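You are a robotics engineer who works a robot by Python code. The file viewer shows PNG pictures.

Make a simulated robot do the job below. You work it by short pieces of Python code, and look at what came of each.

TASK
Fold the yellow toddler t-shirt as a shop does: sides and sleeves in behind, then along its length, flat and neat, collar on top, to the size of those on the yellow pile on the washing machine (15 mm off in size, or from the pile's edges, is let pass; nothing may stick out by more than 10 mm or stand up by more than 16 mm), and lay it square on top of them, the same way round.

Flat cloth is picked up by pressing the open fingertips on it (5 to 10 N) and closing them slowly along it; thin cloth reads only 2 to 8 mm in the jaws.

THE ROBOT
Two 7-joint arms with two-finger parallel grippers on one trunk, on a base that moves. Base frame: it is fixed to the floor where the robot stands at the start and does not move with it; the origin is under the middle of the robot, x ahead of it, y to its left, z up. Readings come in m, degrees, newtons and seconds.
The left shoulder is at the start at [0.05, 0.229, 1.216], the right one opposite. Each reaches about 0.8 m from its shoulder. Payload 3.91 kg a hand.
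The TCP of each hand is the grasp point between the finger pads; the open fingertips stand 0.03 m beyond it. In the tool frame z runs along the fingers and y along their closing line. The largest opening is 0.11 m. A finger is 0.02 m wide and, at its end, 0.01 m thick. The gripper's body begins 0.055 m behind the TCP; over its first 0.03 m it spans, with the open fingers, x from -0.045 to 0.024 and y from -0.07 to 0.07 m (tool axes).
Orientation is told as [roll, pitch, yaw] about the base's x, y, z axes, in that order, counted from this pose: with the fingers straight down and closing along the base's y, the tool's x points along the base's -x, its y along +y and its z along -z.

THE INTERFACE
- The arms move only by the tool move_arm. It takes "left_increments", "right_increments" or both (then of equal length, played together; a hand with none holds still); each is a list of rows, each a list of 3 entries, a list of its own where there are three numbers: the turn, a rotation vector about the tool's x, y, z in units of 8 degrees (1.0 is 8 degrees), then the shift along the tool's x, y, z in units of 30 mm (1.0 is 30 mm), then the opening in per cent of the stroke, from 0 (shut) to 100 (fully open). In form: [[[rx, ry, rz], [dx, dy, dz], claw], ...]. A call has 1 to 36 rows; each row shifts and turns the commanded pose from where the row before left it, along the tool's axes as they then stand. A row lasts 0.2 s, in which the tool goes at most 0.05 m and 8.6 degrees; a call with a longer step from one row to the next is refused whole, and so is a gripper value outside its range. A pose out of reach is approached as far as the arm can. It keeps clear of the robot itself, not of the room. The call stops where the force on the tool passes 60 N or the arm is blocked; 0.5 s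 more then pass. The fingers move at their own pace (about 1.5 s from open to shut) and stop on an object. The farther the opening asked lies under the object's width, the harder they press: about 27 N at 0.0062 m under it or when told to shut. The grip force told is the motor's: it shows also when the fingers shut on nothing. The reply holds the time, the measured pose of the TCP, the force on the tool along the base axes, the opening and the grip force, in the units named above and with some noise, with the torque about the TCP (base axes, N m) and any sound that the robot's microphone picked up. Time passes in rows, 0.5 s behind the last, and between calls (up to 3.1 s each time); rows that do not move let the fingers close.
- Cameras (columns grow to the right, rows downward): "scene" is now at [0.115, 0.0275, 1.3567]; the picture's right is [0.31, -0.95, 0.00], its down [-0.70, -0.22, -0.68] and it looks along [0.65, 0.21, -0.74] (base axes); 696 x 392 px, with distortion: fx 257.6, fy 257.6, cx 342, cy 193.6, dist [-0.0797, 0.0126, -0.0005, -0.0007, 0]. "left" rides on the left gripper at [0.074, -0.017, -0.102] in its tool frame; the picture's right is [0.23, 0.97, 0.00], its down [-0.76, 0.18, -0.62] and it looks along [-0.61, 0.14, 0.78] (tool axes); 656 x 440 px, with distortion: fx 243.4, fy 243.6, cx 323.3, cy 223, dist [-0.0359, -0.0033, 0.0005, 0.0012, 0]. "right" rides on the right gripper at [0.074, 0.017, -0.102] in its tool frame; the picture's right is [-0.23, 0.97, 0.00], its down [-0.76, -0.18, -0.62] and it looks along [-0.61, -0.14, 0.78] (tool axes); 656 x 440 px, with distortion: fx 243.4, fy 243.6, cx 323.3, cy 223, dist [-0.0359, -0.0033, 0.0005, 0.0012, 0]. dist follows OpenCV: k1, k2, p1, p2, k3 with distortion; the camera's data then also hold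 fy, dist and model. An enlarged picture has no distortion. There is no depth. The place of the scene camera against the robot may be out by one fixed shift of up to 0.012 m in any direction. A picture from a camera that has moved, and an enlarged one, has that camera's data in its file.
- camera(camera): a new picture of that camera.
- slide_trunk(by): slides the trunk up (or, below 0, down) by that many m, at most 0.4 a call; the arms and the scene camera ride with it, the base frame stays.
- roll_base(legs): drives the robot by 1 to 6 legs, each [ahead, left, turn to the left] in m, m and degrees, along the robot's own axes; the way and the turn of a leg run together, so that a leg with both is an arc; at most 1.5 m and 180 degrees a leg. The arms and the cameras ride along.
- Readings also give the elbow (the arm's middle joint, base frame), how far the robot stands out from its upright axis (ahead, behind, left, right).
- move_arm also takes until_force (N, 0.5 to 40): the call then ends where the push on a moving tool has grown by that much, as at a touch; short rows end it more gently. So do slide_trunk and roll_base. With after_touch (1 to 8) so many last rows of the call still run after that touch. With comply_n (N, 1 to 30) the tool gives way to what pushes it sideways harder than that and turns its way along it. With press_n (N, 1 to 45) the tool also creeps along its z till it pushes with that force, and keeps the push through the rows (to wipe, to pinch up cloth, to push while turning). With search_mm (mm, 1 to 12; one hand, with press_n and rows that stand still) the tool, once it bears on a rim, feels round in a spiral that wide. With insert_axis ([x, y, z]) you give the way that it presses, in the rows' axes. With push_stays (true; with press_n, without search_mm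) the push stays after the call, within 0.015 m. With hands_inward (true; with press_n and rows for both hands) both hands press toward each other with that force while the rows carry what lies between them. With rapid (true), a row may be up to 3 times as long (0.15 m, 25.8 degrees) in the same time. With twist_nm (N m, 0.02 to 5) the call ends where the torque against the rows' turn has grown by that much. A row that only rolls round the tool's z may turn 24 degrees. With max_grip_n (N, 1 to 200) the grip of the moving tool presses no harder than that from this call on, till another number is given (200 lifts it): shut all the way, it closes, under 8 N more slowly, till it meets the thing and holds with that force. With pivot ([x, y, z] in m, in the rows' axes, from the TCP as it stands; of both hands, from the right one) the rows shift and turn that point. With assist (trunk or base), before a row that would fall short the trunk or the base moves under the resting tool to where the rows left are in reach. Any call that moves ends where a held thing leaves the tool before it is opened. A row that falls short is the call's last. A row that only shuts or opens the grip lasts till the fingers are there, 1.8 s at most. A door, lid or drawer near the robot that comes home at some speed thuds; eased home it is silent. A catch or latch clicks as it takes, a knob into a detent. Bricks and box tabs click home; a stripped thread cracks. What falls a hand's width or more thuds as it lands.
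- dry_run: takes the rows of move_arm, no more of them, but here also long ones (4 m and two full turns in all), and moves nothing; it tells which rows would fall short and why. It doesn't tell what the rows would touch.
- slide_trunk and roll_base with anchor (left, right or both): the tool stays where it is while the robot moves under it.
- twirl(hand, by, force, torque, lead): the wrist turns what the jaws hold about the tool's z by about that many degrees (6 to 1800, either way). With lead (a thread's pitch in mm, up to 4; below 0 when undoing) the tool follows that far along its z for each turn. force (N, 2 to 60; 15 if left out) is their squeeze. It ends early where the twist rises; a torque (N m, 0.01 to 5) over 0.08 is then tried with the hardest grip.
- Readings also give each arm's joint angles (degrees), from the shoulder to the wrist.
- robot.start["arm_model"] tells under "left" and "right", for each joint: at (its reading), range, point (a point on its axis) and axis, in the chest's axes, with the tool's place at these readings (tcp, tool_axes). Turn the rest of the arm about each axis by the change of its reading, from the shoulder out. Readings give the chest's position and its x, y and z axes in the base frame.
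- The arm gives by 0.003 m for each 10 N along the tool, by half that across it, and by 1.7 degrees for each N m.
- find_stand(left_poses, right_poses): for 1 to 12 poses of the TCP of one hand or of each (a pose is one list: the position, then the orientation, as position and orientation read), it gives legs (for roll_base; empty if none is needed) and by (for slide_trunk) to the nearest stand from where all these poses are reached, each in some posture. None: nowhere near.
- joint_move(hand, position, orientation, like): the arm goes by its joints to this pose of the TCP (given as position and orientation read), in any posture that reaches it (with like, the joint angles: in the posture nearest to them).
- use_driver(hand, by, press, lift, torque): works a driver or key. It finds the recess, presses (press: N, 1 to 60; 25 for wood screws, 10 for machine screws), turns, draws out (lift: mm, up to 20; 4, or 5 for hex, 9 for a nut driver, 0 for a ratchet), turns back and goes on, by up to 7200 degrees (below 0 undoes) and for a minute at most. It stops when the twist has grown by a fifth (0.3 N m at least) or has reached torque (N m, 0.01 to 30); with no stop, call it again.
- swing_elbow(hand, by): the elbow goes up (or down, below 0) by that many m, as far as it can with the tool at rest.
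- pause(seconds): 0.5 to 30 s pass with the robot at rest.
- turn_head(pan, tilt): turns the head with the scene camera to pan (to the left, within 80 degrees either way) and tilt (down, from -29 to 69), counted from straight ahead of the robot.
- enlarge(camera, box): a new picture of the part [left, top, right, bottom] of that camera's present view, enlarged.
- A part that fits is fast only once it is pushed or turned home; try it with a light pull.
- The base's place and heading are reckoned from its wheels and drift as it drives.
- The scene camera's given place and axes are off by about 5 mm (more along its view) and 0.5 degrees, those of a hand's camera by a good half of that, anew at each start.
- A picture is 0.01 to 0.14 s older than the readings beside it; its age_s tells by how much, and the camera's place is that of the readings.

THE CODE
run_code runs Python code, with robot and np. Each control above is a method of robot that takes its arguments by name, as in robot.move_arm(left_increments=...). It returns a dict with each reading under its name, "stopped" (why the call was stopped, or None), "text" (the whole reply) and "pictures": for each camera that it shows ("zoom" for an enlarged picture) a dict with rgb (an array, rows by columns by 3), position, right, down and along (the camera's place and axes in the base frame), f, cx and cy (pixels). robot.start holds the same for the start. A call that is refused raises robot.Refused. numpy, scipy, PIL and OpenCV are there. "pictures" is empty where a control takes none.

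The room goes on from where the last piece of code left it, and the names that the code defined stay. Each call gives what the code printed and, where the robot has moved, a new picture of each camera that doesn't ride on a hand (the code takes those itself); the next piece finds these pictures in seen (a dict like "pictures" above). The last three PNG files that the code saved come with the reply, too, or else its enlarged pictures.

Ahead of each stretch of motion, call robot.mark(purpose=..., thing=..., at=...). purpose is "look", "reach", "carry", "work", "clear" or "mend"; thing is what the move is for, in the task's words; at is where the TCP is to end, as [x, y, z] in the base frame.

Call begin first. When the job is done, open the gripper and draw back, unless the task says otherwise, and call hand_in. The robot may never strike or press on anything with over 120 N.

Request:
begin()

```text
The code runs in /workdir/runs/start0.
clock: 0.0
left_position: [0.443, 0.2025, 1.1808]
left_orientation: [-0.3, -0.1, 0.4]
left_wrist_force: [0.0, 0.0, 0.0]
left_wrist_torque: [0.0, 0.0, 0.0]
left_finger_gap: 0.11
left_gripper_force: 0.2
left_joint angles: [117.1, 45.3, -97.4, 100.0, 110.9, -98.1, 55.5]
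left_elbow: [0.258, 0.4348, 1.3199]
right_position: [0.376, -0.178, 1.1468]
right_orientation: [0.2, -0.2, 0.2]
right_wrist_force: [0.0, 0.0, 0.0]
right_wrist_torque: [0.0, 0.0, 0.0]
right_finger_gap: 0.11
right_gripper_force: 0.0
right_joint angles: [109.0, 49.1, -88.4, 117.5, -71.6, 97.9, -110.3]
right_elbow: [0.2561, -0.4499, 1.2879]
trunk travel left (down, up): [-0.436, 0.067]
robot x, y, heading: [0.0002, 0.0015, 0.0]
stands out: [0.49, 0.3, 0.5, 0.51]
chest position: [-0.0001, 0.0001, 1.2159]
chest axes: [[1.0, 0.0, 0.0], [0.0, 1.0, 0.0], [0.0, 0.0, 1.0]]
head pan, tilt: [17.8, 47.3]
at 0 s; pictures: scene
```

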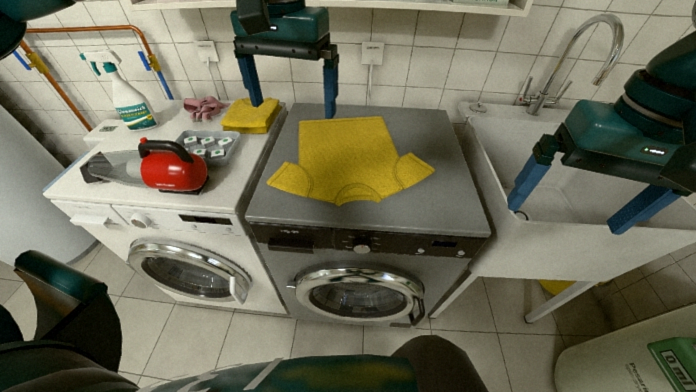

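```python
import json
from PIL import Image
s=robot.start
for k,v in s.items():
    if k not in('pictures','text'): print(k,v)
p=s['pictures']['scene']
print({k:v for k,v in p.items() if k!='rgb'})
z1=robot.enlarge(camera='scene',box=[250,95,450,215])
z2=robot.enlarge(camera='scene',box=[200,80,310,150])
for z in(z1,z2): print({k:(v if k!='rgb' else v.shape) for k,v in z['pictures']['zoom'].items()})
```

```text
stopped None
clock 0.0
left_position [0.443, 0.2025, 1.1808]
left_orientation [-0.3, -0.1, 0.4]
left_wrist_force [0.0, 0.0, 0.0]
left_wrist_torque [0.0, 0.0, 0.0]
left_finger_gap 0.11
left_gripper_force 0.2
left_joint angles [117.1, 45.3, -97.4, 100.0, 110.9, -98.1, 55.5]
left_elbow [0.258, 0.4348, 1.3199]
right_position [0.376, -0.178, 1.1468]
right_orientation [0.2, -0.2, 0.2]
right_wrist_force [0.0, 0.0, 0.0]
right_wrist_torque [0.0, 0.0, 0.0]
right_finger_gap 0.11
right_gripper_force 0.0
right_joint angles [109.0, 49.1, -88.4, 117.5, -71.6, 97.9, -110.3]
right_elbow [0.2561, -0.4499, 1.2879]
trunk travel left (down, up) [-0.436, 0.067]
robot x, y, heading [0.0002, 0.0015, 0.0]
stands out [0.49, 0.3, 0.5, 0.51]
chest position [-0.0001, 0.0001, 1.2159]
chest axes [[1.0, 0.0, 0.0], [0.0, 1.0, 0.0], [0.0, 0.0, 1.0]]
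head pan, tilt [17.8, 47.3]
arm_model {'left': {'at': [117.13, 45.25, -97.44, 100.0, 110.91, -98.1, 55.49], 'range': [[-66.0, 170.0], [-23.0, 147.0], [-147.0, 147.0], [2.0, 144.0], [-164.0, 164.0], [-115.0, 115.0], [-172.0, 172.0]], 'point': [[0.05, 0.1646, 0.0], [0.05, 0.229, 0.0], [0.1083, 0.295, 0.0299], [0.2579, 0.4352, 0.1036], [0.327, 0.3689, 0.1248], [0.4426, 0.2035, 0.1548], [0.4428, 0.2032, 0.0998]], 'axis': [[0.0, -1.0, 0.0], [-0.4561, 0.0, 0.89], [-0.6265, -0.7102, -0.3211], [0.3704, 0.0912, -0.9244], [-0.5665, 0.8108, -0.147], [-0.8198, -0.5726, 0.0012], [-0.0025, 0.0057, 1.0]], 'slides': [False, False, False, False, False, False, False], 'tcp': [0.4431, 0.2024, -0.0352], 'tool_axes': [[-1.0, -0.0073, -0.0025], [-0.0073, 1.0, -0.0058], [0.0025, -0.0057, -1.0]]}, 'right': {'at': [108.99, 49.11, -88.39, 117.52, -71.57, 97.94, -110.26], 'range': [[-66.0, 170.0], [-23.0, 147.0], [-147.0, 147.0], [2.0, 144.0], [-164.0, 164.0], [-115.0, 115.0], [-172.0, 172.0]], 'point': [[0.05, -0.1646, 0.0], [0.05, -0.229, 0.0], [0.1076, -0.2993, 0.0198], [0.256, -0.4503, 0.0715], [0.3061, -0.3684, 0.0915], [0.3753, -0.1787, 0.1207], [0.3755, -0.1785, 0.0657]], 'axis': [[0.0, -1.0, 0.0], [0.3254, 0.0, -0.9456], [0.6189, -0.756, 0.213], [-0.3454, -0.0184, 0.9383], [0.3396, 0.9296, 0.1432], [-0.9392, 0.3434, -0.002], [0.0037, 0.0041, -1.0]], 'slides': [False, False, False, False, False, False, False], 'tcp': [0.376, -0.178, -0.0693], 'tool_axes': [[-1.0, -0.0032, -0.0037], [-0.0032, 1.0, 0.0041], [0.0037, 0.0041, -1.0]]}}
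{'position': array([0.115 , 0.0275, 1.3567]), 'right': array([ 0.3053, -0.9522,  0.    ]), 'down': array([-0.7001, -0.2245, -0.6778]), 'along': array([ 0.6455,  0.207 , -0.7352]), 'f': 257.6, 'cx': 342.0, 'cy': 193.6, 'fy': 257.6, 'dist': array([-0.0797,  0.0126, -0.0005, -0.0007,  0.    ]), 'model': 'radial', 'age_s': 0.04}
{'position': array([0.115 , 0.0275, 1.3567]), 'right': array([ 0.3053, -0.9522,  0.    ]), 'down': array([-0.7001, -0.2245, -0.6778]), 'along': array([ 0.6455,  0.207 , -0.7352]), 'f': 816.5, 'cx': 321.0, 'cy': 320.4, 'age_s': 0.04, 'rgb': (390, 696, 3)}
{'position': array([0.115 , 0.0275, 1.3567]), 'right': array([ 0.3053, -0.9522,  0.    ]), 'down': array([-0.7001, -0.2245, -0.6778]), 'along': array([ 0.6455,  0.207 , -0.7352]), 'f': 1351.6, 'cx': 819.1, 'cy': 619.0, 'age_s': 0.04, 'rgb': (390, 696, 3)}
at 0 s; pictures: 002_zoom.png, 003_zoom.png
```

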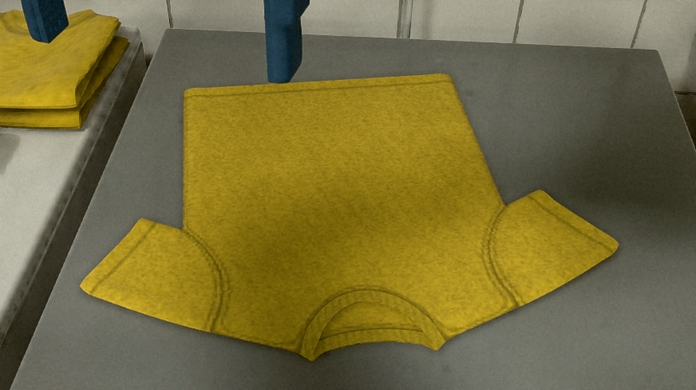

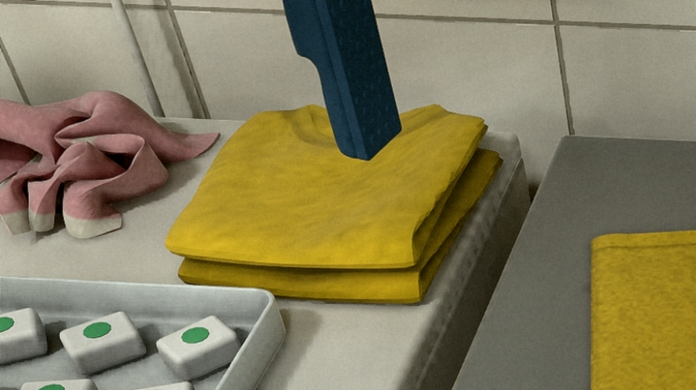

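```python
L0=robot.camera(camera='left')['pictures']['left']
R0=robot.camera(camera='right')['pictures']['right']
S0=robot.camera(camera='scene')['pictures']['scene']
for n,p in (('L0',L0),('R0',R0),('S0',S0)):
    print({k:v for k,v in p.items() if k!='rgb'})
    Image.fromarray(p['rgb']).resize((p['rgb'].shape[1]*2,p['rgb'].shape[0]*2),Image.LANCZOS).save(n+'.png')
```

```text
{'position': array([0.369 , 0.1851, 1.283 ]), 'right': array([-0.2346,  0.972 , -0.0056]), 'down': array([0.7586, 0.1866, 0.6243]), 'along': array([ 0.6078,  0.1422, -0.7813]), 'f': 243.4, 'cx': 323.3, 'cy': 223.0, 'fy': 243.6, 'dist': array([-0.0359, -0.0033,  0.0005,  0.0012,  0.    ]), 'model': 'radial', 'age_s': 0.042}
{'position': array([ 0.3023, -0.1613,  1.2498]), 'right': array([0.2239, 0.9746, 0.0056]), 'down': array([ 0.7599, -0.1781,  0.6252]), 'along': array([ 0.6102, -0.1357, -0.7805]), 'f': 243.4, 'cx': 323.3, 'cy': 223.0, 'fy': 243.6, 'dist': array([-0.0359, -0.0033,  0.0005,  0.0012,  0.    ]), 'model': 'radial', 'age_s': 0.033}
{'position': array([0.115 , 0.0275, 1.3567]), 'right': array([ 0.3053, -0.9522,  0.    ]), 'down': array([-0.7001, -0.2245, -0.6778]), 'along': array([ 0.6455,  0.207 , -0.7352]), 'f': 257.6, 'cx': 342.0, 'cy': 193.6, 'fy': 257.6, 'dist': array([-0.0797,  0.0126, -0.0005, -0.0007,  0.    ]), 'model': 'radial', 'age_s': 0.04}
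at 0 s; pictures: L0.png, R0.png, S0.png
```

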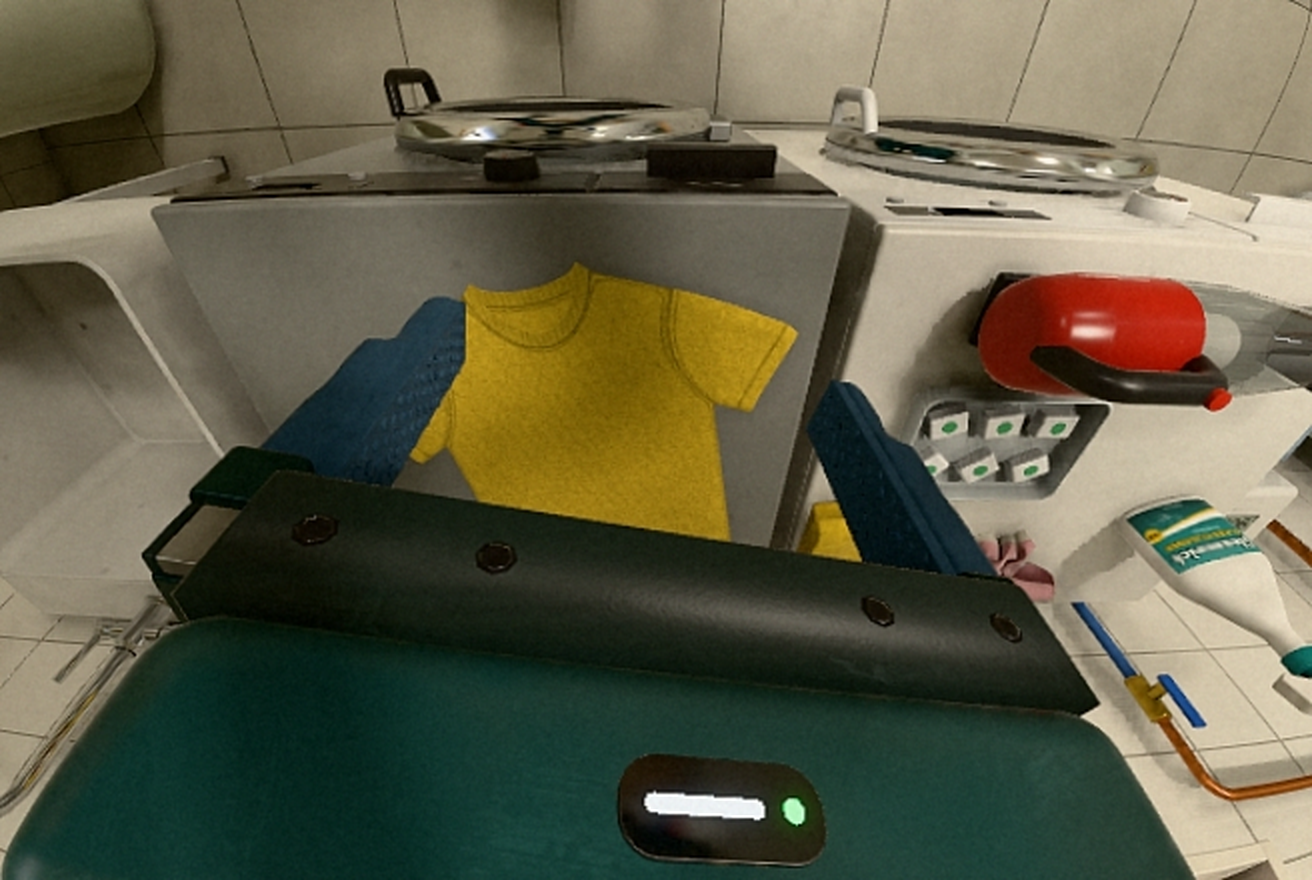

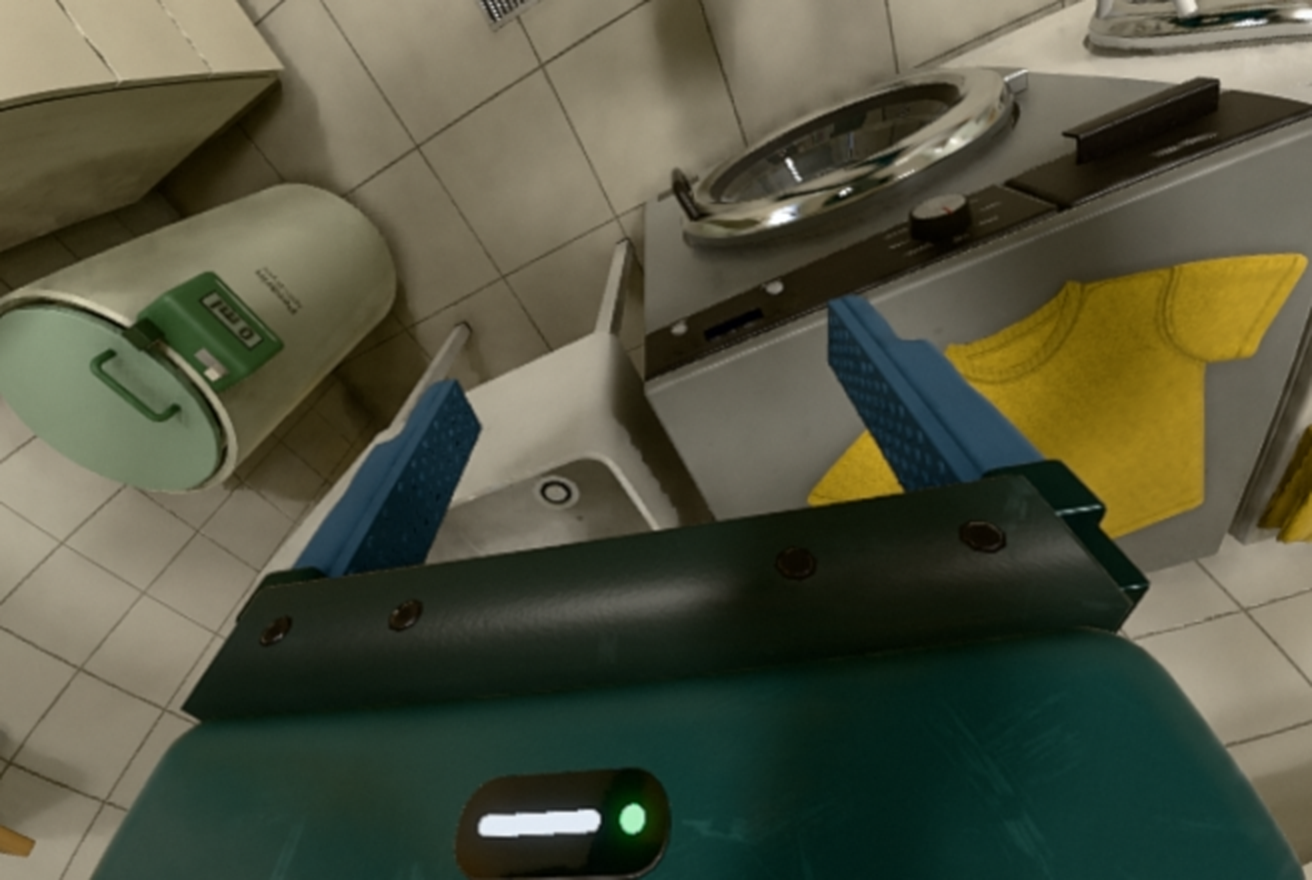

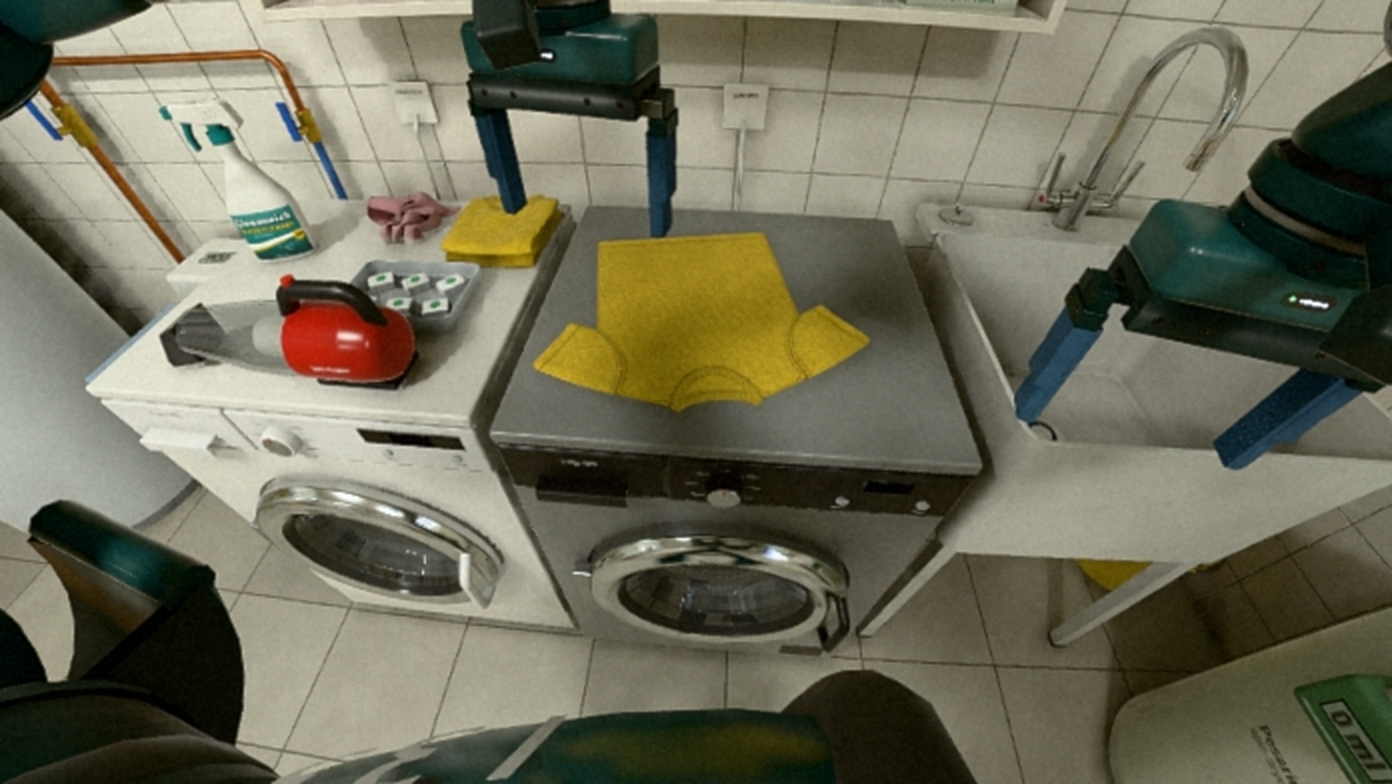

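```python
import cv2
from scipy.spatial.transform import Rotation as Rot
np.set_printoptions(precision=4,suppress=True,linewidth=150)
def KD(p):
    K=np.array([[p['f'],0,p['cx']],[0,p.get('fy',p['f']),p['cy']],[0,0,1.]])
    D=np.array(p.get('dist',np.zeros(5)),float)
    return K,D
def ray(p,u,v):
    K,D=KD(p)
    n=cv2.undistortPointsIter(np.array([[[u,v]]],float),K,D,None,None,(3,50,1e-9))[0,0]
    d=n[0]*p['right']+n[1]*p['down']+p['along']
    return np.array(p['position']),d/np.linalg.norm(d)
def onz(p,u,v,z):
    o,d=ray(p,u,v); return o+d*(z-o[2])/d[2]
def proj(p,X):
    K,D=KD(p); X=np.atleast_2d(X)-p['position']
    C=np.stack([X@p['right'],X@p['down'],X@p['along']],1)
    return cv2.projectPoints(C,np.zeros(3),np.zeros(3),K,D)[0][:,0]
def tri(obs):
    A=np.zeros((3,3));b=np.zeros(3);rs=[]
    for p,u,v in obs:
        o,d=ray(p,u,v);M=np.eye(3)-np.outer(d,d);A+=M;b+=M@o;rs.append((o,M))
    X=np.linalg.solve(A,b)
    return X,[round(float(np.linalg.norm(M@(X-o))),4) for o,M in rs]
Z1=z1['pictures']['zoom'];Z2=z2['pictures']['zoom']
h=lambda p,u,v:(p,(u-.5)/2,(v-.5)/2)
print('sleeveL outer',tri([(Z1,80,287),h(L0,798,331),h(R0,1307,256)]))
print('sleeveL inner',tri([(Z1,141,218),h(L0,752,411),h(R0,1250,358)]))
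print('armpit L',tri([(Z1,183,229),h(L0,714,404),h(R0,1205,362)]))
print('collar L',tri([(Z1,312,361),h(L0,577,262),h(R0,1069,281)]))
print('collar R',tri([(Z1,438,350),h(L0,470,285),h(R0,950,344)]))
print('hem L',tri([(Z1,185,89),h(R0,1203,503)]))
print('sleeveR outer',tri([(Z1,619,244),h(R0,808,499)]))
print('sleeveR inner',tri([(Z1,541,190),h(L0,411,459)]))
print('top FL',tri([h(S0,492,432),h(L0,850,207)]))
print('top FR',tri([h(S0,980,470),h(L0,152,209),h(R0,645,385)]))
```

```text
sleeveL outer (array([0.5322, 0.3749, 0.8539]), [0.0062, 0.005, 0.0028])
sleeveL inner (array([0.6301, 0.3644, 0.8562]), [0.0061, 0.0048, 0.0047])
armpit L (array([0.6315, 0.3231, 0.8521]), [0.0056, 0.0041, 0.0023])
collar L (array([0.5173, 0.159 , 0.8518]), [0.0051, 0.0037, 0.0021])
collar R (array([0.5599, 0.0662, 0.8506]), [0.0036, 0.0028, 0.0008])
hem L (array([0.872 , 0.4368, 0.8401]), [0.0015, 0.0015])
sleeveR outer (array([ 0.7441, -0.0643,  0.8414]), [0.0011, 0.0011])
sleeveR inner (array([0.7531, 0.0155, 0.8841]), [0.0035, 0.0035])
top FL (array([0.4183, 0.3737, 0.846 ]), [0.0054, 0.0054])
top FR (array([ 0.5522, -0.217 ,  0.8387]), [0.0039, 0.0062, 0.0039])
at 0 s; pictures: none, as the robot has not moved
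```

```python
def ortho(p,z,x0,x1,y0,y1,res=0.001,grid=0.05,name=None,fr=None):
    # image up = +x, left = +y ; fr=(origin,ex,ey) optional local frame
    xs=np.arange(x1,x0,-res); ys=np.arange(y1,y0,-res)
    X,Y=np.meshgrid(xs,ys,indexing='ij')
    if fr is None: P=np.stack([X,Y,np.full_like(X,z)],-1).reshape(-1,3)
    else:
        o,ex,ey=fr
        Q=o[None,None,:2]+X[...,None]*ex[:2]+Y[...,None]*ey[:2]
        P=np.concatenate([Q,np.full(X.shape+(1,),z)],-1).reshape(-1,3)
    Xc=P-p['position'];C=np.stack([Xc@p['right'],Xc@p['down'],Xc@p['along']],1)
    K,D=KD(p);x=C[:,0]/C[:,2];y=C[:,1]/C[:,2];r2=x*x+y*y
    k=1+D[0]*r2+D[1]*r2**2+D[4]*r2**3
    xd=x*k+2*D[2]*x*y+D[3]*(r2+2*x*x);yd=y*k+D[2]*(r2+2*y*y)+2*D[3]*x*y
    u=K[0,0]*xd+K[0,2];v=K[1,1]*yd+K[1,2]
    bad=(C[:,2]<=0.01)|(r2>4);u[bad]=-10;v[bad]=-10
    im=cv2.remap(p['rgb'],u.reshape(X.shape).astype(np.float32),v.reshape(X.shape).astype(np.float32),cv2.INTER_CUBIC)
    raw=im.copy()
    if grid:
        ov=im.copy()
        for gx in np.arange(np.ceil(x0/grid)*grid,x1,grid):
            r=int(round((x1-gx)/res));cv2.line(ov,(0,r),(im.shape[1],r),(0,255,255),1)
        for gy in np.arange(np.ceil(y0/grid)*grid,y1,grid):
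            c=int(round((y1-gy)/res));cv2.line(ov,(c,0),(c,im.shape[0]),(0,255,255),1)
        im=cv2.addWeighted(ov,.35,im,.65,0)
        for gx in np.arange(np.ceil(x0/grid)*grid,x1,grid):
            r=int(round((x1-gx)/res));cv2.putText(im,'%.2f'%gx,(2,r-2),0,.4,(255,255,255),1)
        for gy in np.arange(np.ceil(y0/grid)*grid,y1,grid):
            c=int(round((y1-gy)/res));cv2.putText(im,'%.2f'%gy,(c+2,12),0,.4,(255,255,255),1)
    if name: Image.fromarray(im).save(name)
    return raw
Z3=robot.enlarge(camera='scene',box=[180,70,510,256])['pictures']['zoom']
ortho(Z3,0.85,0.35,1.2,-0.3,0.8,name='o1.png');
ortho(L0,0.85,0.35,1.2,-0.3,0.8,name='o2.png');
ortho(R0,0.85,0.35,1.2,-0.3,0.8,name='o3.png');
```

```text
at 0 s; pictures: o1.png, o2.png, o3.png
```

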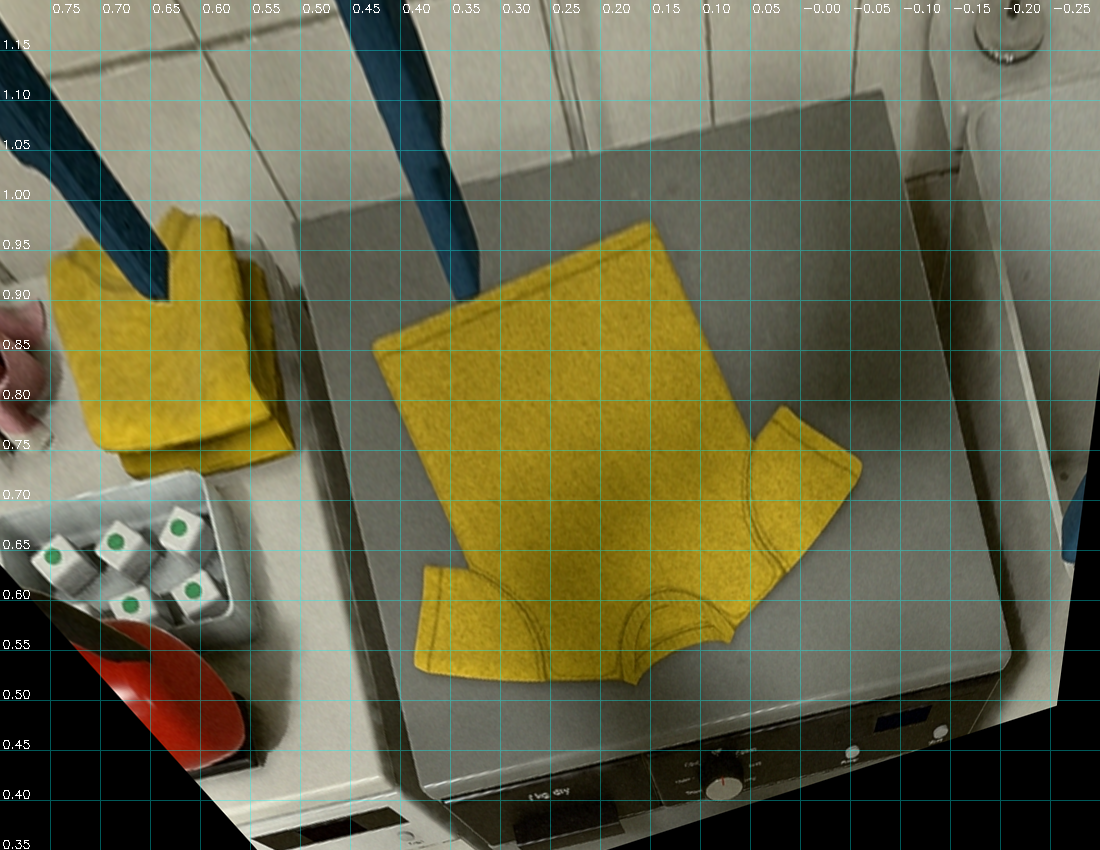

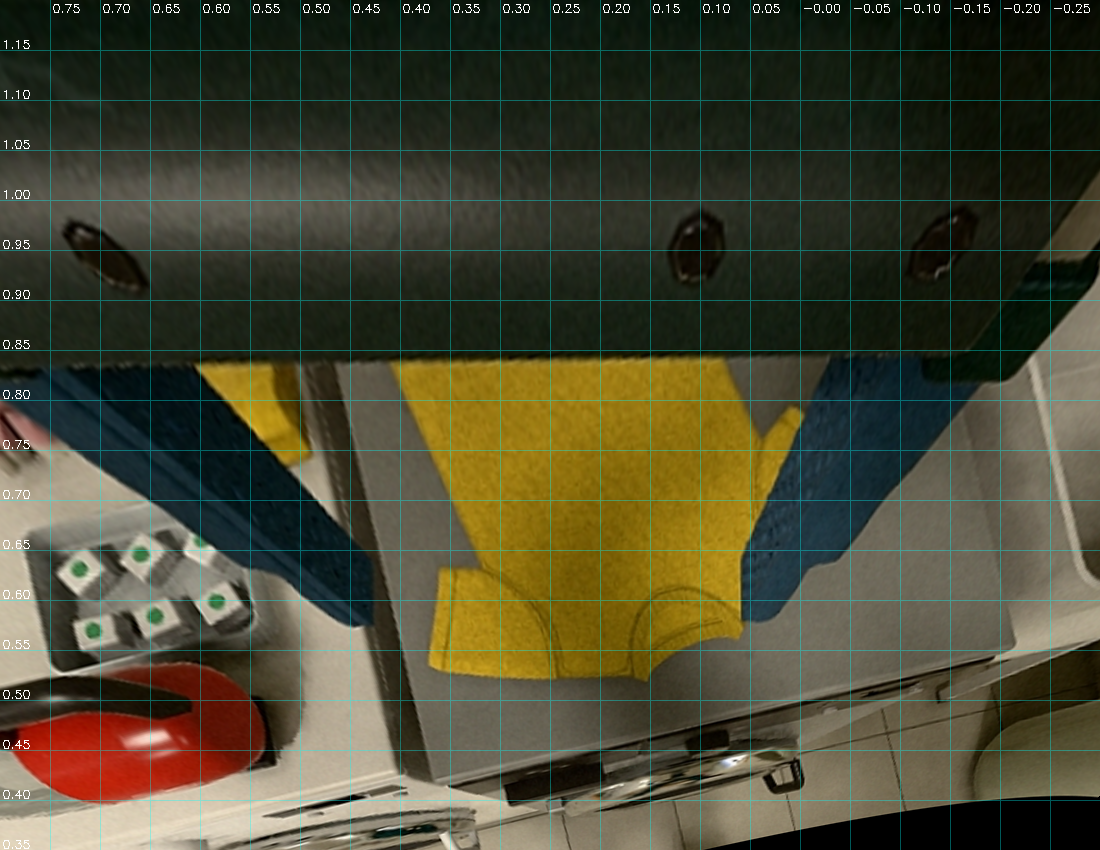

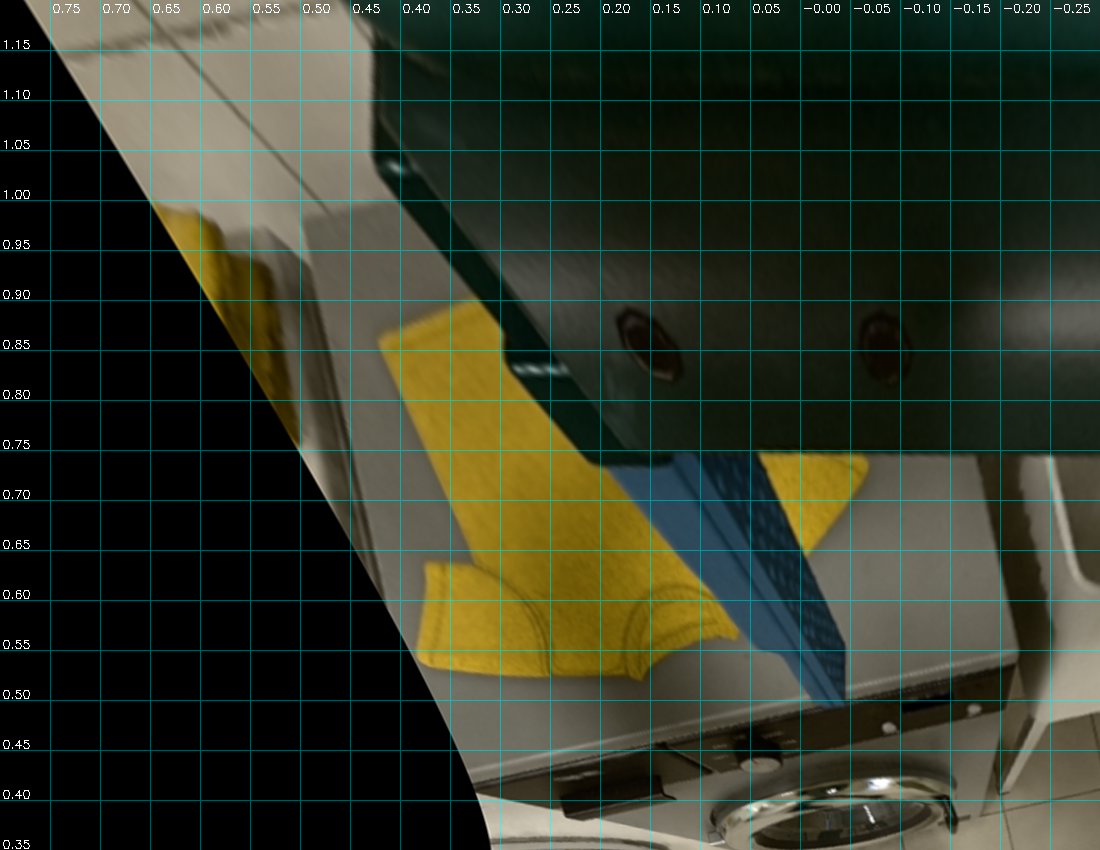

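```python
for u,v,nm in [(430,337,'wheel fender top'),(380,356,'base front'),(300,360,'base front2')]:
    print(nm,[onz(S0,u,v,z).round(3) for z in (0.2,0.3,0.4,0.6,0.9)])
for u,v,nm in [(527,15,'shelf R'),(133,10,'shelf L'),(400,12,'shelf mid')]:
    o,d=ray(S0,u,v); n=np.array([0.976,0.216,0])
    print(nm,[(o+d*(D-o@n)/(d@n)).round(3) for D in (0.8,0.9,1.0,1.1)])
def t(**k):
    try:
        r=robot.find_stand(**k); print(r['text'])
    except Exception as e: print('ERR',e)
t(left_poses=[[0.857,0.40,0.885,0,0,24]])
t(left_poses=[[0.857,0.40,0.885,0,-25,24]])
t(right_poses=[[0.96,0.16,0.885,0,0,24]])
t(right_poses=[[0.96,0.16,0.885,0,-30,24]])
t(left_poses=[[0.53,0.24,0.885,0,0,24]],right_poses=[[0.62,0.03,0.885,0,0,24]])
Z4=robot.enlarge(camera='scene',box=[320,170,400,215])['pictures']['zoom']
Z5=robot.enlarge(camera='left',box=[215,115,325,190])['pictures']['zoom']
Z6=robot.enlarge(camera='scene',box=[100,0,560,120])['pictures']['zoom']
```

```text
wheel fender top [array([ 0.474, -0.239,  0.2  ]), array([ 0.443, -0.216,  0.3  ]), array([ 0.412, -0.193,  0.4  ]), array([ 0.35 , -0.147,  0.6  ]), array([ 0.257, -0.078,  0.9  ])]
base front [array([ 0.346, -0.056,  0.2  ]), array([ 0.326, -0.049,  0.3  ]), array([ 0.306, -0.042,  0.4  ]), array([ 0.266, -0.027,  0.6  ]), array([ 0.206, -0.006,  0.9  ])]
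base front2 [array([0.236, 0.239, 0.2  ]), array([0.226, 0.22 , 0.3  ]), array([0.215, 0.202, 0.4  ]), array([0.194, 0.166, 0.6  ]), array([0.163, 0.111, 0.9  ])]
shelf R [array([ 0.856, -0.165,  1.237]), array([ 0.965, -0.193,  1.22 ]), array([ 1.074, -0.222,  1.202]), array([ 1.182, -0.25 ,  1.185])]
shelf L [array([0.655, 0.746, 1.235]), array([0.734, 0.851, 1.217]), array([0.813, 0.957, 1.199]), array([0.892, 1.062, 1.181])]
shelf mid [array([0.796, 0.109, 1.226]), array([0.895, 0.121, 1.207]), array([0.995, 0.133, 1.188]), array([1.095, 0.145, 1.169])]
legs: [[0.075, 0.225, 0.0], [0.0, 0.0, -60.0]]
by: -0.1
legs: [[0.075, 0.225, 0.0], [0.0, 0.0, -60.0]]
by: -0.1
legs: None
by: None
legs: [[0.075, 0.15, 0.0], [0.0, 0.0, 60.0]]
by: -0.1
legs: [[0.075, 0.075, 0.0], [0.0, 0.0, 15.0]]
by: 0.0
at 0 s; pictures: scene, 013_zoom.png, 014_zoom.png, 015_zoom.png
```

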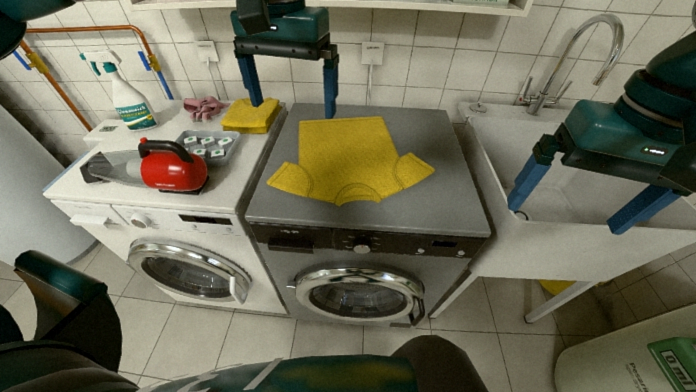

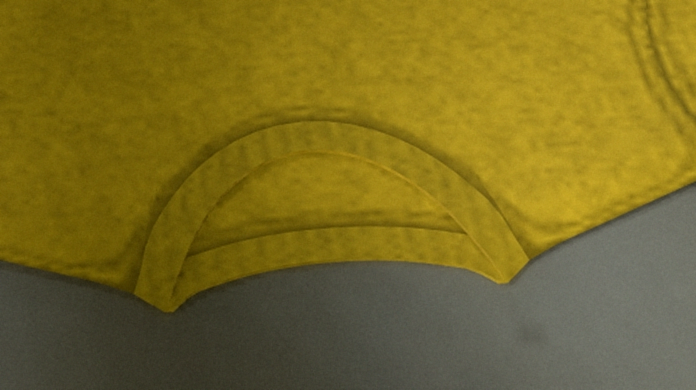

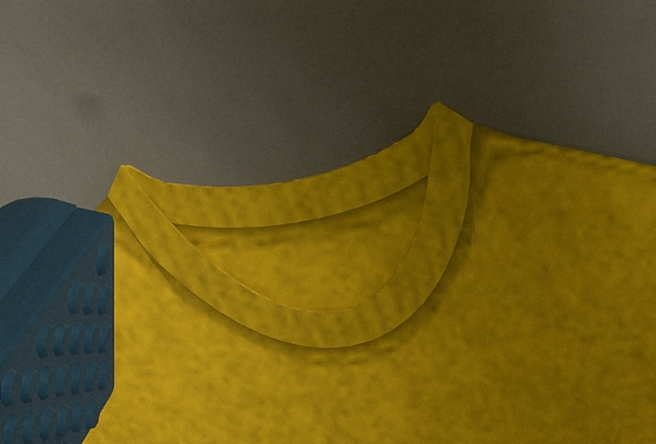

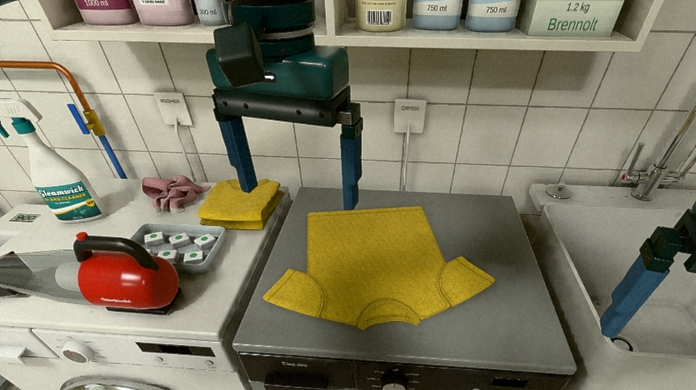

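```python
from scipy.optimize import least_squares
AM=robot.start['arm_model']
R0tool=np.diag([-1.,1,-1])
def R_of(rpy): return Rot.from_euler('xyz',rpy,degrees=True).as_matrix()@R0tool
def rpy_of(R): return Rot.from_matrix(R@R0tool.T).as_euler('xyz',degrees=True)
def rodr(a,t):
    K=np.array([[0,-a[2],a[1]],[a[2],0,-a[0]],[-a[1],a[0],0]]);return np.eye(3)+np.sin(t)*K+(1-np.cos(t))*K@K
def fk(hand,q,full=False):
    m=AM[hand];R=np.eye(3);t=np.zeros(3);pts=[]
    for i in range(7):
        a=np.array(m['axis'][i]);a=a/np.linalg.norm(a);p=np.array(m['point'][i])
        pts.append(R@p+t)
        Ri=rodr(a,np.radians(q[i]-m['at'][i]))
        t=t+R@(p-Ri@p);R=R@Ri
    P=R@np.array(m['tcp'])+t;Rt=R@np.array(m['tool_axes']).T
    return (P,Rt,pts) if full else (P,Rt)
print(np.array(AM['left']['tool_axes']).T, R_of(robot.start['left_orientation']))
def ik(hand,P,R,q0=None,margin=4):
    m=AM[hand];rg=np.array(m['range']);lo=rg[:,0]+margin;hi=rg[:,1]-margin
    q0=np.clip(np.array(m['at'] if q0 is None else q0,float),lo+.1,hi-.1)
    def f(q):
        p,r=fk(hand,q)
        return np.r_[(p-P)*1000,Rot.from_matrix(r@R.T).as_rotvec()*300,(q-q0)*0.003]
    s=least_squares(f,q0,bounds=(lo,hi),max_nfev=80)
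    return s.x,np.linalg.norm(s.fun[:6])
# floor coverage of the hand cameras (top border), at z=0.25
for nm,p in(('R',R0),('L',L0)):
    print(nm,[tuple(onz(p,u,0,0.25)[:2].round(2)) for u in range(150,656,50)])
# machine front at the floor
print([onz(S0,u,v,0.0).round(3) for u,v in((290,317),(425,325))])
# door ring foremost
print(tri([h(S0,720,640),h(L0,555,100)]))
```

```text
[[-1.     -0.0073  0.0025]
 [-0.0073  1.     -0.0057]
 [-0.0025 -0.0058 -1.    ]] [[-1.     -0.007   0.0018]
 [-0.007   1.     -0.0052]
 [-0.0017 -0.0052 -1.    ]]
R [(np.float64(0.08), np.float64(-0.67)), (np.float64(0.13), np.float64(-0.51)), (np.float64(0.17), np.float64(-0.36)), (np.float64(0.2), np.float64(-0.21)), (np.float64(0.24), np.float64(-0.06)), (np.float64(0.27), np.float64(0.1)), (np.float64(0.3), np.float64(0.25)), (np.float64(0.33), np.float64(0.41)), (np.float64(0.36), np.float64(0.58)), (np.float64(0.38), np.float64(0.76)), (np.float64(0.38), np.float64(0.98))]
L [(np.float64(0.4), np.float64(-0.4)), (np.float64(0.37), np.float64(-0.23)), (np.float64(0.34), np.float64(-0.07)), (np.float64(0.3), np.float64(0.09)), (np.float64(0.26), np.float64(0.24)), (np.float64(0.22), np.float64(0.4)), (np.float64(0.18), np.float64(0.55)), (np.float64(0.14), np.float64(0.71)), (np.float64(0.08), np.float64(0.87)), (np.float64(0.02), np.float64(1.05)), (np.float64(-0.08), np.float64(1.25))]
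[array([0.42, 0.4 , 0.  ]), array([ 0.586, -0.255,  0.   ])]
(array([0.4437, 0.0457, 0.2721]), [0.0127, 0.0127])
at 0 s; pictures: none, as the robot has not moved
```

```python
MH=13.0
n_=np.array([np.cos(np.radians(MH)),np.sin(np.radians(MH)),0]);m_=np.array([-n_[1],n_[0],0]);M0=np.array([0.481,0.081,0])
def W(d,w,z=0.85): return M0+d*n_+w*m_+np.array([0,0,z])
def DW(P): P=np.array(P,float); P=np.r_[P[:2],0]-M0; return np.array([P@n_,P@m_])
SH=24.2;su=np.array([np.cos(np.radians(SH)),np.sin(np.radians(SH)),0]);sv=np.array([-su[1],su[0],0]);SO=np.array([0.5365,0.1155,0])
def SP(a,b,z=0.85): return SO+a*su+b*sv+np.array([0,0,z])
def Rz(a): return Rot.from_euler('z',a,degrees=True).as_matrix()
def Rt(yaw,tilt=0,lean=0):
    # tilt>0: fingers point toward the yaw direction (away from the camera side); lean: about the finger's width axis
    return Rz(yaw)@Rot.from_euler('y',-tilt,degrees=True).as_matrix()@Rot.from_euler('x',lean,degrees=True).as_matrix()@R0tool
def tochest(P,R,b):
    # b=(x,y,heading,chest z)
    Q=Rz(-b[2]);return Q@(P-np.array([b[0],b[1],b[3]])),Q@R
def wristdist(hand,P,R,b):
    p,r=tochest(P,R,b);w=p-0.19*r[:,2];return np.linalg.norm(w-np.array([0.05,0.229 if hand=='left' else -0.229,0]))
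print(DW(SP(0.40,0.085)),DW(SP(0.04,0.085)))
res=[]
for db in(-0.36,-0.33,-0.30):
  best=[]
  for wb in np.arange(-0.2,0.5,0.02):
    for hd in range(-60,30,5):
      for cz in (1.12,1.16,1.2):
        B=W(db,wb);b=(B[0],B[1],hd+MH,cz)
        RL=Rt(SH,25);PL=SP(0.39,0.085)-0.03*RL[:,2]
        RR=Rt(SH,0);PR=SP(0.045,0.085)-0.03*RR[:,2]
        a,c=wristdist('left',PL,RL,b),wristdist('right',PR,RR,b)
        best.append((round(max(a,c),3),round(a,3),round(c,3),db,round(wb,2),hd,cz))
  best.sort();print(*best[:3],sep='\n');print([x for x in best if x[5]==-10][0],[x for x in best if x[5]==0][0])
```

```text
[0.4377 0.1822] [0.0846 0.1123]
(np.float64(0.562), np.float64(0.558), np.float64(0.562), -0.36, np.float64(0.18), -35, 1.12)
(np.float64(0.564), np.float64(0.564), np.float64(0.559), -0.36, np.float64(0.14), -30, 1.12)
(np.float64(0.565), np.float64(0.565), np.float64(0.557), -0.36, np.float64(0.2), -35, 1.12)
(np.float64(0.612), np.float64(0.612), np.float64(0.588), -0.36, np.float64(-0.04), -10, 1.12) (np.float64(0.651), np.float64(0.651), np.float64(0.555), -0.36, np.float64(-0.04), 0, 1.12)
(np.float64(0.534), np.float64(0.53), np.float64(0.534), -0.33, np.float64(0.18), -35, 1.12)
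(np.float64(0.536), np.float64(0.536), np.float64(0.531), -0.33, np.float64(0.14), -30, 1.12)
(np.float64(0.537), np.float64(0.534), np.float64(0.537), -0.33, np.float64(0.24), -40, 1.12)
(np.float64(0.582), np.float64(0.582), np.float64(0.566), -0.33, np.float64(-0.04), -10, 1.12) (np.float64(0.621), np.float64(0.621), np.float64(0.534), -0.33, np.float64(-0.04), 0, 1.12)
(np.float64(0.505), np.float64(0.502), np.float64(0.505), -0.3, np.float64(0.18), -35, 1.12)
(np.float64(0.507), np.float64(0.507), np.float64(0.503), -0.3, np.float64(0.14), -30, 1.12)
(np.float64(0.507), np.float64(0.507), np.float64(0.507), -0.3, np.float64(0.24), -40, 1.12)
(np.float64(0.552), np.float64(0.552), np.float64(0.545), -0.3, np.float64(-0.04), -10, 1.12) (np.float64(0.591), np.float64(0.591), np.float64(0.529), -0.3, np.float64(-0.06), 0, 1.12)
at 0 s; pictures: none, as the robot has not moved
```

```python
def show(hand,seq,q0=None):
    q=q0
    for nm,P,R,b in seq:
        p,r=tochest(P,R,b);q,e=ik(hand,p,r,q)
        el=fk(hand,q,True)[2][3]
        print('%-8s'%nm,hand[0],q.round(0),'err %.1f'%e,'wd %.3f'%wristdist(hand,P,R,b),'elbow',el.round(2))
    return q
def base(db,wb,hd,cz): B=W(db,wb);return (B[0],B[1],hd+MH,cz)
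def tip(P,R): return P-0.03*R[:,2]
b1=base(-0.32,-0.08,-20,1.14);b2=base(-0.32,-0.02,0,1.25);b3=base(-0.32,-0.02,0,1.2)
print(b1)
for yl in (0,):
    RL=Rt(SH,22)
    show('left',[('pre',np.array([0.65,0.15,1.05]),Rt(15,10),b1),('pinch',tip(SP(0.39,-0.085),RL),RL,b1),
      ('lift',W(0.33,0.1,1.1),Rt(60,22),b1),('hang',W(0.36,0.17,1.22),Rt(103,22,20),b2),('lay',W(0.02,0.17,0.88),Rt(103,22,-40),b3),('lay+',W(0.02,0.17,0.88),Rt(103,22,40),b3)])
print(Rt(103,0,40)[:,2],Rt(-77,0,40)[:,2])
for yr,sg in ((0,-1),(-180,1)):
    RR=Rt(SH+yr,0)
    show('right',[('pre',np.array([0.5,-0.1,1.05]),Rt(12+yr/2,0),b1),('pinch',tip(SP(0.045,-0.085),RR),RR,b1),
      ('lift',W(0.1,-0.12,1.1),Rt(60+yr),b1),('hang',W(0.36,-0.17,1.22),Rt(103+yr,0,20*sg),b2),('lay',W(0.02,-0.17,0.88),Rt(103+yr,0,40*sg),b3)])
```

```text
(np.float64(0.1871976636162339), np.float64(-0.06893394257285562), -7.0, 1.14)
pre      l [ 115.   60. -102.  114.   96.  -92.   74.] err 0.0 wd 0.367 elbow [0.21 0.49 0.07]
pinch    l [  87.   25. -107.   35.   87.  -61.   47.] err 0.0 wd 0.594 elbow [ 0.34  0.34 -0.02]
lift     l [ 117.   48. -107.   78.   84.  -98.   92.] err 0.0 wd 0.500 elbow [0.25 0.45 0.09]
hang     l [ 106.   -5. -143.   11.  127. -111.  100.] err 92.3 wd 0.716 elbow [0.35 0.19 0.07]
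lay      l [  46.   45.  -93.  136.    2. -107.  168.] err 0.0 wd 0.267 elbow [ 0.21  0.44 -0.16]
lay+     l [  69.   32.  -94.   90.   98. -111.  160.] err 0.0 wd 0.461 elbow [ 0.3   0.38 -0.1 ]
[-0.6263 -0.1446 -0.766 ] [ 0.6263  0.1446 -0.766 ]
pre      r [ 108.   15.  -87.  113.  -71.   90. -101.] err 0.0 wd 0.368 elbow [ 0.34 -0.29  0.09]
pinch    r [  88.  -19. -103.   62.  -86.   79. -131.] err 0.0 wd 0.544 elbow [ 0.34 -0.11 -0.01]
lift     r [ 106.   -5.  -81.   73.  -77.  101. -166.] err 0.0 wd 0.513 elbow [ 0.34 -0.18  0.09]
hang     r [ 132.   16. -143.   96. -105.   37. -168.] err 180.2 wd 0.590 elbow [ 0.28 -0.3   0.19]
lay      r [  97.   25. -143.  138. -160.   80. -134.] err 8.4 wd 0.255 elbow [ 0.34 -0.35  0.02]
pre      r [118.  15. -97. 113. -65.  80. -15.] err 0.0 wd 0.368 elbow [ 0.32 -0.29  0.14]
pinch    r [  89.  -19. -104.   62.  -84.   78.   49.] err 0.0 wd 0.544 elbow [ 0.34 -0.11 -0.01]
lift     r [108.  -5. -85.  73. -73.  99.  13.] err 0.0 wd 0.513 elbow [ 0.34 -0.18  0.1 ]
hang     r [106.  11. -94.  38. -88.  84. -63.] err 0.0 wd 0.590 elbow [ 0.35 -0.27  0.08]
lay      r [  97.   25. -143.  138. -160.   80.   46.] err 8.3 wd 0.255 elbow [ 0.34 -0.35  0.02]
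at 0 s; pictures: none, as the robot has not moved
```

```python
from scipy.interpolate import CubicSpline, PchipInterpolator
ST={'r':robot.start}
def upd(r):
    if 'left_position' in r: ST['r']=r
    return r
def cur(hand):
    r=ST['r'];return np.array(r[hand+'_position']),R_of(r[hand+'_orientation'])
def brief(r=None):
    r=r or ST['r']
    print('t',r['clock'],'stopped',r['stopped'],'base',r['robot x, y, heading'],'chest z',r['chest position'][2])
    for hd in('left','right'):
        P=np.array(r[hd+'_position'])
        print(' ',hd,P,'dw',DW(P),'rpy',r[hd+'_orientation'],'F',r[hd+'_wrist_force'],'gap',r[hd+'_finger_gap'],'gf',r[hd+'_gripper_force'],'q',r[hd+'_joint angles'])
def rows_from(P0,R0_,poses):
    rows=[];P,R=P0,R0_
    for Pn,Rn,g in poses:
        rows.append([(np.degrees(Rot.from_matrix(R.T@Rn).as_rotvec())/8).tolist(),(R.T@(Pn-P)/0.03).tolist(),float(np.clip(g,0,100))])
        P,R=Pn,Rn
    return rows
def G(gap): return gap/0.11*100
def ease(N,k=0.3):
    t=(np.arange(N)+.5)/N;v=np.minimum(1,np.minimum(t,1-t)/k+0.15);s=np.cumsum(v);return s/s[-1]
def path(way,N,ts=None,k=0.3):
    # way: list of (P,(yaw,tilt,lean),claw), first is the start
    A=np.array([np.r_[w[0],w[1],w[2]] for w in way],float)
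    if ts is None:
        dl=np.maximum(np.linalg.norm(np.diff(A[:,:3],axis=0),axis=1),np.abs(np.diff(A[:,3:6],axis=0)).max(1)*0.003)+1e-4
        ts=np.r_[0,np.cumsum(dl)]/dl.sum()
    f=PchipInterpolator(ts,A);B=f(ease(N,k))
    return [(b[:3],Rt(*b[3:6]),b[6]) for b in B]
def ytl(R,near=0):
    e=Rot.from_matrix(R@R0tool.T).as_euler('xyz',degrees=True)
    y=e[2]+360*round((near-e[2])/360);return np.array([y,-e[1],e[0]])
YAW={'left':0,'right':0};CL={'left':100,'right':100}
def here(hand):
    P,R=cur(hand);return (P,ytl(R,YAW[hand]),CL[hand])
def mkrows(hand,way,N,ts=None,k=0.3):
    P,R=cur(hand);return rows_from(P,R,path([here(hand)]+list(way),N,ts,k))
def chk(rows):
    a=np.array([[np.linalg.norm(r[0])*8,np.linalg.norm(r[1])*.03] for r in rows]);return a.max(0)
def go(left=None,right=None,N=10,ts=None,dry=False,k=0.3,hold=0,**kw):
    a={}
    for hd,w in(('left',left),('right',right)):
        if w is not None:
            rr=mkrows(hd,w,N,ts,k);rr+= [[[0,0,0],[0,0,0],rr[-1][2]]]*hold
            a[hd+'_increments']=rr
    if dry:
        print({k_:chk(v) for k_,v in a.items()});print(robot.dry_run(**a)['text']);return
    r=upd(robot.move_arm(**a,**kw))
    for hd,w in(('left',left),('right',right)):
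        if w is not None: YAW[hd]=w[-1][1][0];CL[hd]=w[-1][2]
    brief(r);return r
def snap(cam,name=None,s=2):
    p=robot.camera(camera=cam)['pictures'][cam]
    if name: Image.fromarray(p['rgb']).resize((int(p['rgb'].shape[1]*s),int(p['rgb'].shape[0]*s)),Image.LANCZOS).save(name)
    return p
def zoom(cam,box): return robot.enlarge(camera=cam,box=box)['pictures']['zoom']
wl=[(np.array([0.50,0.19,1.10]),(-149,0,0),G(0.045))]
wr=[(np.array([0.38,-0.06,1.08]),(-149,0,0),G(0.045))]
go(wl,wr,N=24,dry=True,k=0.2)
```

```text
{'left_increments': array([7.276 , 0.0049]), 'right_increments': array([7.2663, 0.0066])}
every row is in reach
at 0 s; pictures: scene
```

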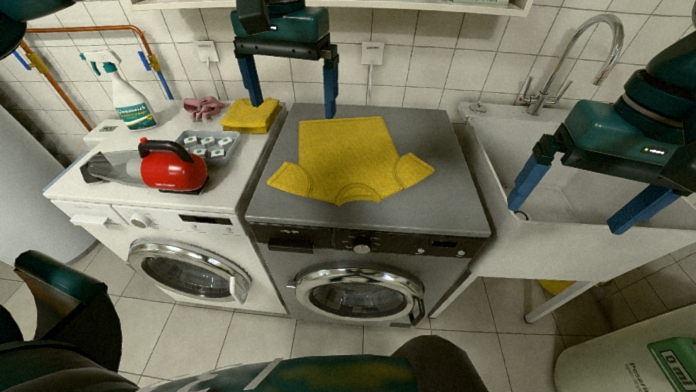

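```python
robot.mark(purpose='reach',thing='yellow toddler t-shirt',at=[0.50,0.19,1.10])
go(wl,wr,N=24,k=0.2)
L1=snap('left','L1.png');R1=snap('right','R1.png')
Zp=zoom('scene',[205,85,301,139])
Image.fromarray(Zp['rgb']).resize((1392,780),Image.LANCZOS).save('Zp.png')
print(ST['r']['stands out'])
```

```text
t 5.3 stopped None base [0.0002, 0.0015, 0.0] chest z 1.2162
  left [0.5001 0.1898 1.1005] dw [0.0431 0.1017] rpy [0.0, -0.1, -149.3] F [-0.4, 0.0, 0.3] gap 0.0462 gf 0.1 q [100.0, 39.4, -90.9, 90.4, 97.9, -95.4, -98.0]
  right [ 0.3795 -0.0601  1.08  ] dw [-0.1306 -0.1147] rpy [0.1, 0.1, -149.0] F [0.1, 0.0, 0.3] gap 0.0447 gf 0.1 q [112.2, 26.5, -104.1, 112.1, -73.0, 79.3, 50.5]
[0.58, 0.3, 0.47, 0.41]
at 5 s; pictures: scene, L1.png, R1.png, Zp.png
```

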